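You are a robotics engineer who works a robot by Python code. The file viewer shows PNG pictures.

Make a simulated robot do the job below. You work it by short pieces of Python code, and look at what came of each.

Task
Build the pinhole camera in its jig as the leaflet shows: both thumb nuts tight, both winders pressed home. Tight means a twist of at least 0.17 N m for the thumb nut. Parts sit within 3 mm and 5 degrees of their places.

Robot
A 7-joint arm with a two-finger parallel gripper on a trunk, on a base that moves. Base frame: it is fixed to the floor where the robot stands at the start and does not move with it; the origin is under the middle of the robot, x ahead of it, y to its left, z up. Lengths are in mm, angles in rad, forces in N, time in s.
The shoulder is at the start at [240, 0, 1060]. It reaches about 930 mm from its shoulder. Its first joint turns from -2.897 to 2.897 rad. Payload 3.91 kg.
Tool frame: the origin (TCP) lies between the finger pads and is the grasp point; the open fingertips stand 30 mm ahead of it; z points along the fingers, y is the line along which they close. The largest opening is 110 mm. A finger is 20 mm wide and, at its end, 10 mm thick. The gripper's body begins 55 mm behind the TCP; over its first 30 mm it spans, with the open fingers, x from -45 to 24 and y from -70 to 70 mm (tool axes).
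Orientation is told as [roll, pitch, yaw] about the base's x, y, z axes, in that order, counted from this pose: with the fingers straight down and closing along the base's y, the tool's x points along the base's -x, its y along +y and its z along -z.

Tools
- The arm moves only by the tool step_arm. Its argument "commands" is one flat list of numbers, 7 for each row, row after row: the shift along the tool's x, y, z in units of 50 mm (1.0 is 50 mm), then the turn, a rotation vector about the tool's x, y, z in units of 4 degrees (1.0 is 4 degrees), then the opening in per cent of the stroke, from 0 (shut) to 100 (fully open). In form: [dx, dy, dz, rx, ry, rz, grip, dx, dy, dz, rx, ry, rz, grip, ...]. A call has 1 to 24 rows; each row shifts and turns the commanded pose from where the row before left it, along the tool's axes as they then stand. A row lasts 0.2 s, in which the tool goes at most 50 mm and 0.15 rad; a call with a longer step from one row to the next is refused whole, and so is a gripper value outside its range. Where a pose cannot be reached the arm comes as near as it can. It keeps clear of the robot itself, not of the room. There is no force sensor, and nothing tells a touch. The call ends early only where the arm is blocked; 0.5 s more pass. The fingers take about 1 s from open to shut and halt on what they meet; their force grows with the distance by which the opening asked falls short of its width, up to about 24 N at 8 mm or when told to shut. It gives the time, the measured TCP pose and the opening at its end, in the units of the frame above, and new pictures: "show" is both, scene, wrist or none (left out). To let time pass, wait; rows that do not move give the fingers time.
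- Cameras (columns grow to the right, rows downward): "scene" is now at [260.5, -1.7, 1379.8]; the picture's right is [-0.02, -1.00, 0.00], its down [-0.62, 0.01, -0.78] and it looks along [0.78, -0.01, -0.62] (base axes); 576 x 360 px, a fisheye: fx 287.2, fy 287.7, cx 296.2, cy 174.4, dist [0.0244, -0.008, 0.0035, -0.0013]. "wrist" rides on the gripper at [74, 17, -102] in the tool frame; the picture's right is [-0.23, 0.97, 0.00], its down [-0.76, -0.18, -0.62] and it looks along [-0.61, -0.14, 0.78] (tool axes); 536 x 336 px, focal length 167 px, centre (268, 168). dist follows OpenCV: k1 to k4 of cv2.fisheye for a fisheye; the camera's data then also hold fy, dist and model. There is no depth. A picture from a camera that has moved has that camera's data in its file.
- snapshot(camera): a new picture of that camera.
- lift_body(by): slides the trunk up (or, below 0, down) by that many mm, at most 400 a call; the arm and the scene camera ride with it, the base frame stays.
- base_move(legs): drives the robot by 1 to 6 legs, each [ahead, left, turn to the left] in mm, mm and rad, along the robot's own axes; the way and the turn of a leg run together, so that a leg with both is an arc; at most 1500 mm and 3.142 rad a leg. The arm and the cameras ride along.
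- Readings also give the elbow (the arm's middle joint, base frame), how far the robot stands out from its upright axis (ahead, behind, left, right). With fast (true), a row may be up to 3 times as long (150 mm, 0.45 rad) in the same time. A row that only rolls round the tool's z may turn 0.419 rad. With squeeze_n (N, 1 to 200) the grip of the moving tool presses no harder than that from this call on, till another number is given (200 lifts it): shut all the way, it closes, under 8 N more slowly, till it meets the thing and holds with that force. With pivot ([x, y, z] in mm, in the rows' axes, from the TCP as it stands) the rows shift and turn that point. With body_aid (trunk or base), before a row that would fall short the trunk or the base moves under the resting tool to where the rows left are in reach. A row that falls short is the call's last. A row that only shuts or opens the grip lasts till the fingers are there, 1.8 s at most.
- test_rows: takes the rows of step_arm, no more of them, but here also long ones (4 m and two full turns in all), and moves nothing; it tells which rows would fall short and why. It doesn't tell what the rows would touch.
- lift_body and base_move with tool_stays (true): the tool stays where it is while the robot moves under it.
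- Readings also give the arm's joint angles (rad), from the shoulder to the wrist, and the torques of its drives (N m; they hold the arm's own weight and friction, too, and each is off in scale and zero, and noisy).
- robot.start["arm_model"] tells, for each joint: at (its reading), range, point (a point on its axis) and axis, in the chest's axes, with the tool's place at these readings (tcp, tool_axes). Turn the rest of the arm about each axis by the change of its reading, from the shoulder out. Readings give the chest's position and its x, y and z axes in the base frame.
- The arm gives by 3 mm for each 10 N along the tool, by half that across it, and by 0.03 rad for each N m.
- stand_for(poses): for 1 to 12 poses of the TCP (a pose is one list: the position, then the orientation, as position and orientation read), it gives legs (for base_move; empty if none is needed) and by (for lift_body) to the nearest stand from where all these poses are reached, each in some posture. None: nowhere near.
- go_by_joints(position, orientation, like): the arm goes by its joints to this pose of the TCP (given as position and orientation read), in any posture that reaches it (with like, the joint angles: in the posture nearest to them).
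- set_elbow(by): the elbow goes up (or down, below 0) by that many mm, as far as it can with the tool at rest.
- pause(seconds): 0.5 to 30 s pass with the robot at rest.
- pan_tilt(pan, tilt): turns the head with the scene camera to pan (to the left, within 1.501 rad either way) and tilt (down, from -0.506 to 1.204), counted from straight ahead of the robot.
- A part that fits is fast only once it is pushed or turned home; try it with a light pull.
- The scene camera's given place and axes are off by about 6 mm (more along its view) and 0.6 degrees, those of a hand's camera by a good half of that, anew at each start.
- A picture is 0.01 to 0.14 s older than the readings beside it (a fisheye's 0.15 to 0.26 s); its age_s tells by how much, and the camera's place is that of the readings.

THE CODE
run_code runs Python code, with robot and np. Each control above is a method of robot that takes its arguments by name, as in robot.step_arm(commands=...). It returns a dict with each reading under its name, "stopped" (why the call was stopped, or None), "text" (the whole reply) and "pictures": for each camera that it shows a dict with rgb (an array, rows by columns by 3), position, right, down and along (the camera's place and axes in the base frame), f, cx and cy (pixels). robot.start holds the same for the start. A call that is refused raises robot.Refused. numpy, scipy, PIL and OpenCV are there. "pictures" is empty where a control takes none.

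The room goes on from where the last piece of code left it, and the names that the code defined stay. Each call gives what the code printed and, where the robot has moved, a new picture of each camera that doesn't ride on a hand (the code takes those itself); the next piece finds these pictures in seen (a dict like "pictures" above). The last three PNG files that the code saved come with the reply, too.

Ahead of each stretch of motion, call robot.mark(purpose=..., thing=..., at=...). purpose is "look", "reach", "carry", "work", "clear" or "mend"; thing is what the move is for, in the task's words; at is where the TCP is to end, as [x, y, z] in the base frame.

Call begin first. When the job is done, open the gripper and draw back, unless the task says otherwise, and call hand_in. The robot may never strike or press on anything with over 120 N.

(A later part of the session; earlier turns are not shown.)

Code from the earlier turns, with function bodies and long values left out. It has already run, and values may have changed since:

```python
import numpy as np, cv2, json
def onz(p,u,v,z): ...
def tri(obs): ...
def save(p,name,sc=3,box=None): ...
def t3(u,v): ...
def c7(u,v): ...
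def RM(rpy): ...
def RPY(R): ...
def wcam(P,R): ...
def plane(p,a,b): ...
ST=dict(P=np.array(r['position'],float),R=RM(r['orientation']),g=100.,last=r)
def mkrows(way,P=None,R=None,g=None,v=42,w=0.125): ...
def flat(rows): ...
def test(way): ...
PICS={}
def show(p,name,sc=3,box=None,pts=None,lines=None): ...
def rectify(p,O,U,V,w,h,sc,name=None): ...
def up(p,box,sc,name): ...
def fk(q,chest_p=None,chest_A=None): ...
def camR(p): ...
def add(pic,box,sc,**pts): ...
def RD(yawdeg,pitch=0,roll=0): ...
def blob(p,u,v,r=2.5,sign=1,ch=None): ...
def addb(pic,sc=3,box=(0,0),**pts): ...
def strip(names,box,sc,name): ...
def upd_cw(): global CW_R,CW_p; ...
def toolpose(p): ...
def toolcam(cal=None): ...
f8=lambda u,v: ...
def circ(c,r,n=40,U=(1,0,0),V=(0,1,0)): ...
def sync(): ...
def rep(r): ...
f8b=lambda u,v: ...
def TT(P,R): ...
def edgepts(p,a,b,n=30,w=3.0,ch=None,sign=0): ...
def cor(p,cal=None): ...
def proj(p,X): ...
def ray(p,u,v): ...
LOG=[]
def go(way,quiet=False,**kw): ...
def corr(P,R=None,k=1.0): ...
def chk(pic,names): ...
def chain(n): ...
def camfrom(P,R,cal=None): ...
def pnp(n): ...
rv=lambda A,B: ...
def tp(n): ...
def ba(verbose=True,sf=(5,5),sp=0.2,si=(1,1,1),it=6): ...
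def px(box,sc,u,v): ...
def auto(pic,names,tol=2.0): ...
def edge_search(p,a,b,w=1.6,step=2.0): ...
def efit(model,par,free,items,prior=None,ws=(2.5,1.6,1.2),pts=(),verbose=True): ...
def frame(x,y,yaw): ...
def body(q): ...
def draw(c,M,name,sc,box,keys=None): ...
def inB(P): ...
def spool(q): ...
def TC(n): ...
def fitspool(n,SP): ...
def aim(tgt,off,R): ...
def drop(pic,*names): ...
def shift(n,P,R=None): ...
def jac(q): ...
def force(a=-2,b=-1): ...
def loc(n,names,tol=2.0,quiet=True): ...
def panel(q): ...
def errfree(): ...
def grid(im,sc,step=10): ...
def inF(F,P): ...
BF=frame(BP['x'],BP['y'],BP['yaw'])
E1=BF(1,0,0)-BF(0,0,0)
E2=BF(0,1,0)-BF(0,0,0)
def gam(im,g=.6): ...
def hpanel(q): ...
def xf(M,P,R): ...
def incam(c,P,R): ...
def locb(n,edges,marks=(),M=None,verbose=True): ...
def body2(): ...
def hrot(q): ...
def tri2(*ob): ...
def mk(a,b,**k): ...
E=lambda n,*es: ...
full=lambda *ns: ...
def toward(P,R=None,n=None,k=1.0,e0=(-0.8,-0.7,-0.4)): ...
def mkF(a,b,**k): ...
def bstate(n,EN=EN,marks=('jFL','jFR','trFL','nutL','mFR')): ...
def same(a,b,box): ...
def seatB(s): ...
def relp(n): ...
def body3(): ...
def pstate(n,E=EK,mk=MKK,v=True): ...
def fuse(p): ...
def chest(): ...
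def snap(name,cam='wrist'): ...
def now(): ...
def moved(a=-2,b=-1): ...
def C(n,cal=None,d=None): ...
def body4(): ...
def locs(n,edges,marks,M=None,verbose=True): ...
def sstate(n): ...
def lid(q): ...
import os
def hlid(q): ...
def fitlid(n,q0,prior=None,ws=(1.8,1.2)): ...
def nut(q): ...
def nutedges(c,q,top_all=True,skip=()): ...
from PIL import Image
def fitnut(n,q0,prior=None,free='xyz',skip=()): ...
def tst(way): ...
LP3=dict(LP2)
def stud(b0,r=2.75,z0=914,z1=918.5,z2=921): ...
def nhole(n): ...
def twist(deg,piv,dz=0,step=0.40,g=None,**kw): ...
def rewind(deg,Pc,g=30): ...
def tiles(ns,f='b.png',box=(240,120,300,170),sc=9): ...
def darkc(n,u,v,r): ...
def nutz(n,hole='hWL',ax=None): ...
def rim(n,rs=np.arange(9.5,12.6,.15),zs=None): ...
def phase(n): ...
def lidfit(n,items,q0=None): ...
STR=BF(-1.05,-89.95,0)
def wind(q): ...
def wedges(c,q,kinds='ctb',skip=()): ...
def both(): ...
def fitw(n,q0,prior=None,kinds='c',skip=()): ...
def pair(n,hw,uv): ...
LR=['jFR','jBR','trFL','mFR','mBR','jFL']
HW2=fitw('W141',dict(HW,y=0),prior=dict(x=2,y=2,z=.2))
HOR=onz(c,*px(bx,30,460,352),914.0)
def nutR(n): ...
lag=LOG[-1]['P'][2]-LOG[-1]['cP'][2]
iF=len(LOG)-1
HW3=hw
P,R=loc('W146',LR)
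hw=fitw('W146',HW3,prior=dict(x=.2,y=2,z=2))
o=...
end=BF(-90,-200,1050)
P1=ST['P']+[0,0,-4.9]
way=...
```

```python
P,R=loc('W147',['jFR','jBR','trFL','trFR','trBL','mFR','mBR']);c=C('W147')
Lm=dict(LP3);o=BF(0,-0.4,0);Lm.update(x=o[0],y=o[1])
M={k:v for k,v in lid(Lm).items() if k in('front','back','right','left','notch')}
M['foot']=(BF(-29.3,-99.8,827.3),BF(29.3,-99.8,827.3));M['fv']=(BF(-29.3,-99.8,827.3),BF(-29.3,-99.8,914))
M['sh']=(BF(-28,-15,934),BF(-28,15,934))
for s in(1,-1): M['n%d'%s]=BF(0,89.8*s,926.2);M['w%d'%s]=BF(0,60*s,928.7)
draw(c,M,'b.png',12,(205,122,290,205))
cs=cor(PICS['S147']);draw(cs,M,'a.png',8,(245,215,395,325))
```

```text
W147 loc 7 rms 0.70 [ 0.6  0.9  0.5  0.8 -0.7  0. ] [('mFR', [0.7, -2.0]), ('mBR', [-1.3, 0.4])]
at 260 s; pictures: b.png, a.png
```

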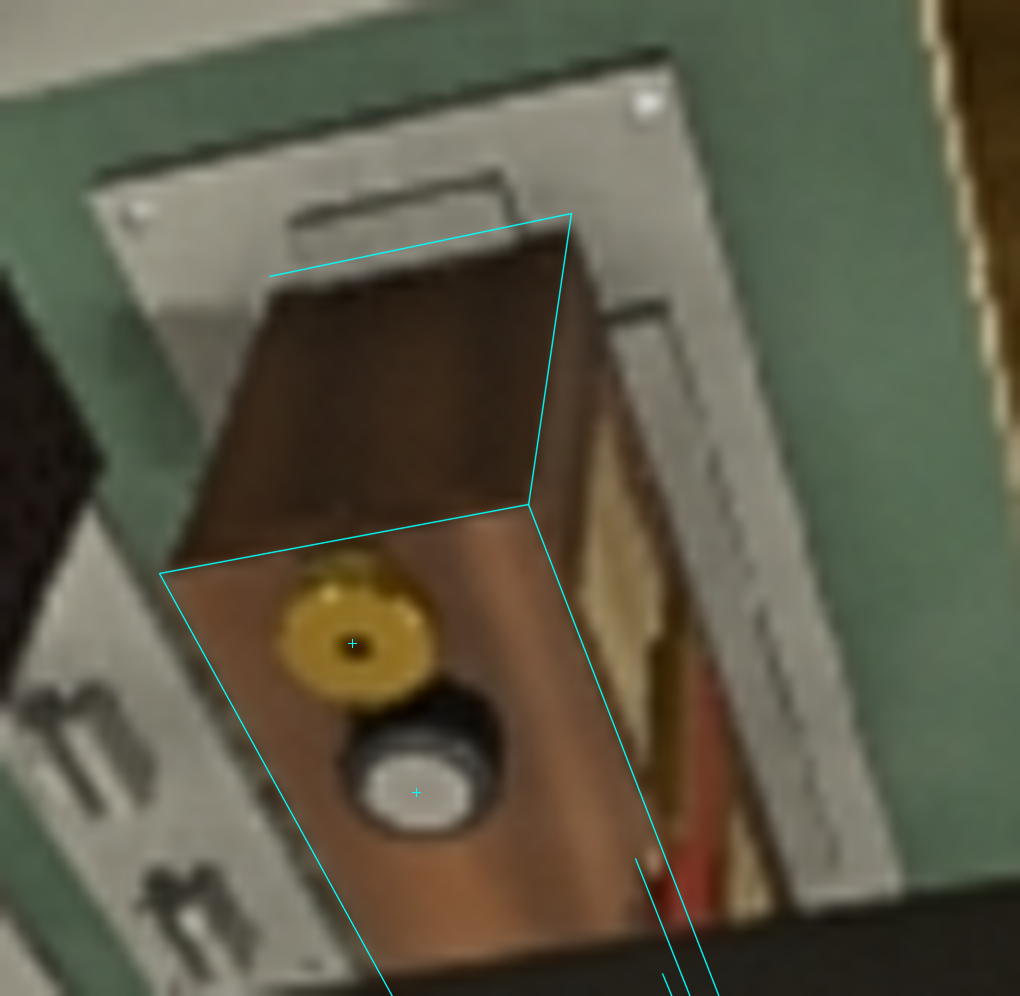

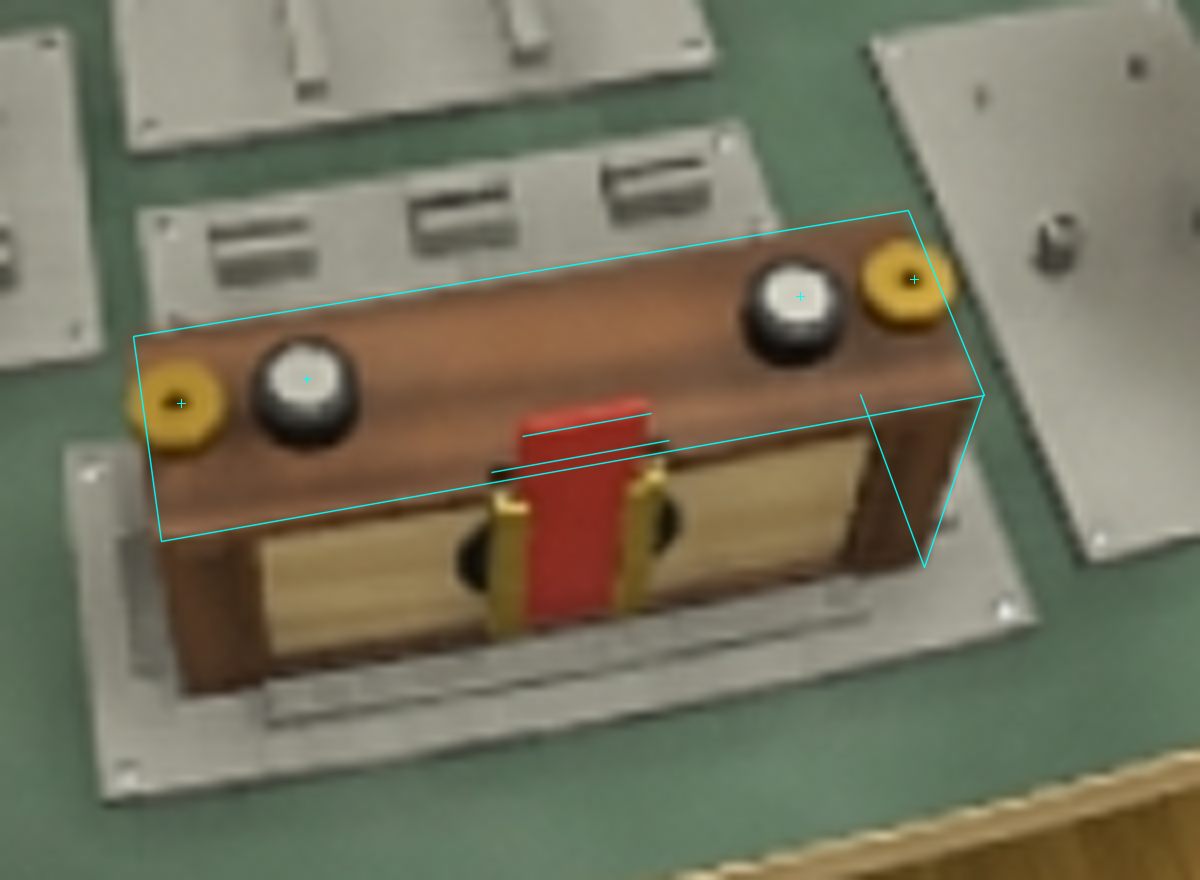

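```python
def shm(q): return {'f':(BF(q['a'],-15,q['z']),BF(q['a'],15,q['z'])),'b':(BF(q['a']+3,-15,q['z']),BF(q['a']+3,15,q['z'])),'l':(BF(q['a'],15,q['z']),BF(q['a'],15,915)),'r':(BF(q['a'],-15,q['z']),BF(q['a'],-15,915))}
q=dict(a=-28.4,z=933.5)
ims=[]
for n,bx in(('W115',(330,75,410,125)),('W86',(125,15,205,65)),('W137',(255,0,335,90))):
    draw(C(n),shm(q),'t.png',9,bx);ims.append(np.asarray(Image.open('t.png').convert('RGB')))
Image.fromarray(np.vstack(ims)).save('a.png');os.remove('t.png')
```

```text
at 260 s; pictures: a.png
```

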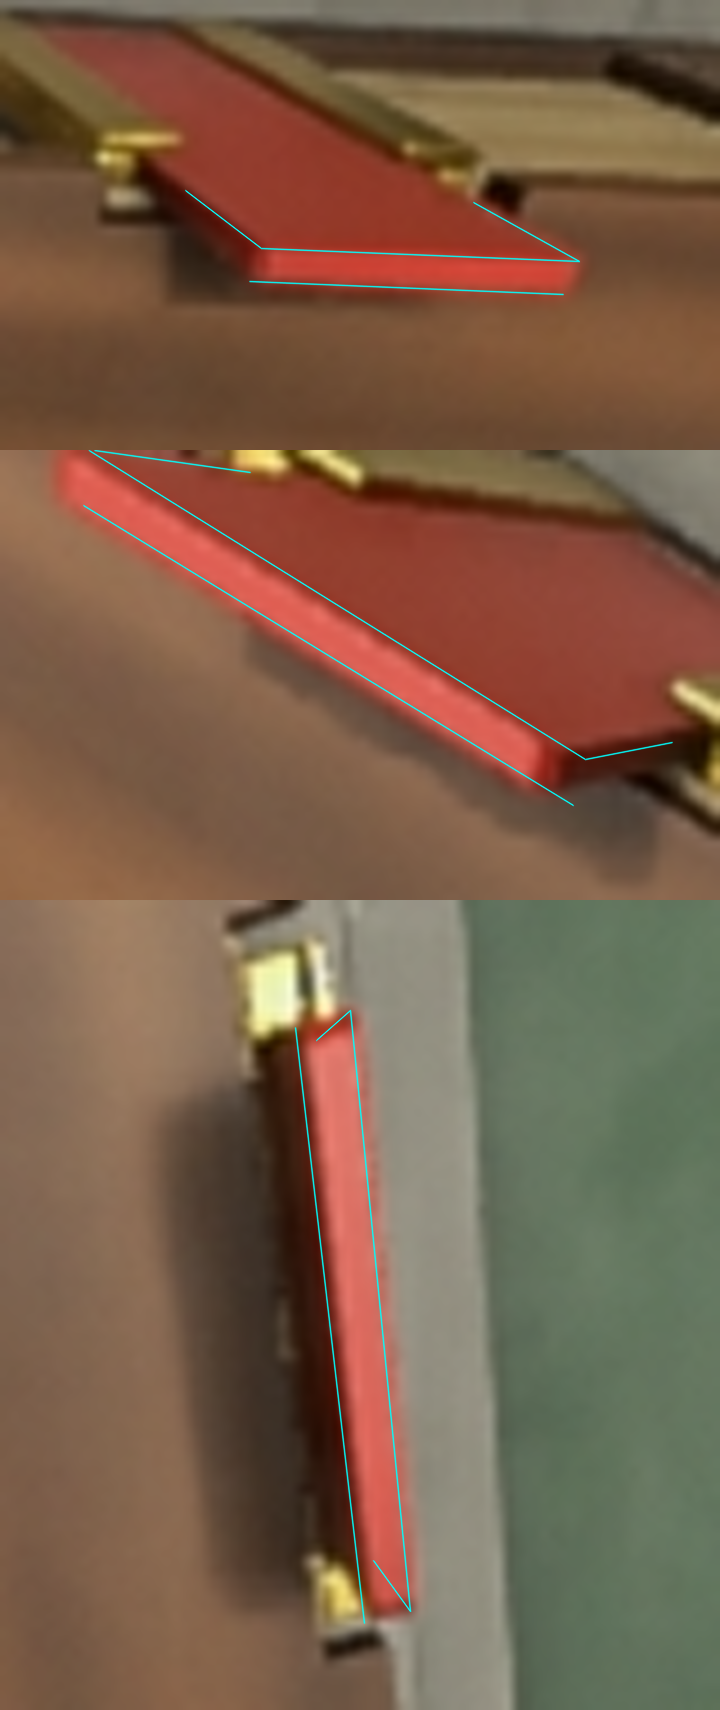

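Request:
hand_in()

```text
Handed in.
```

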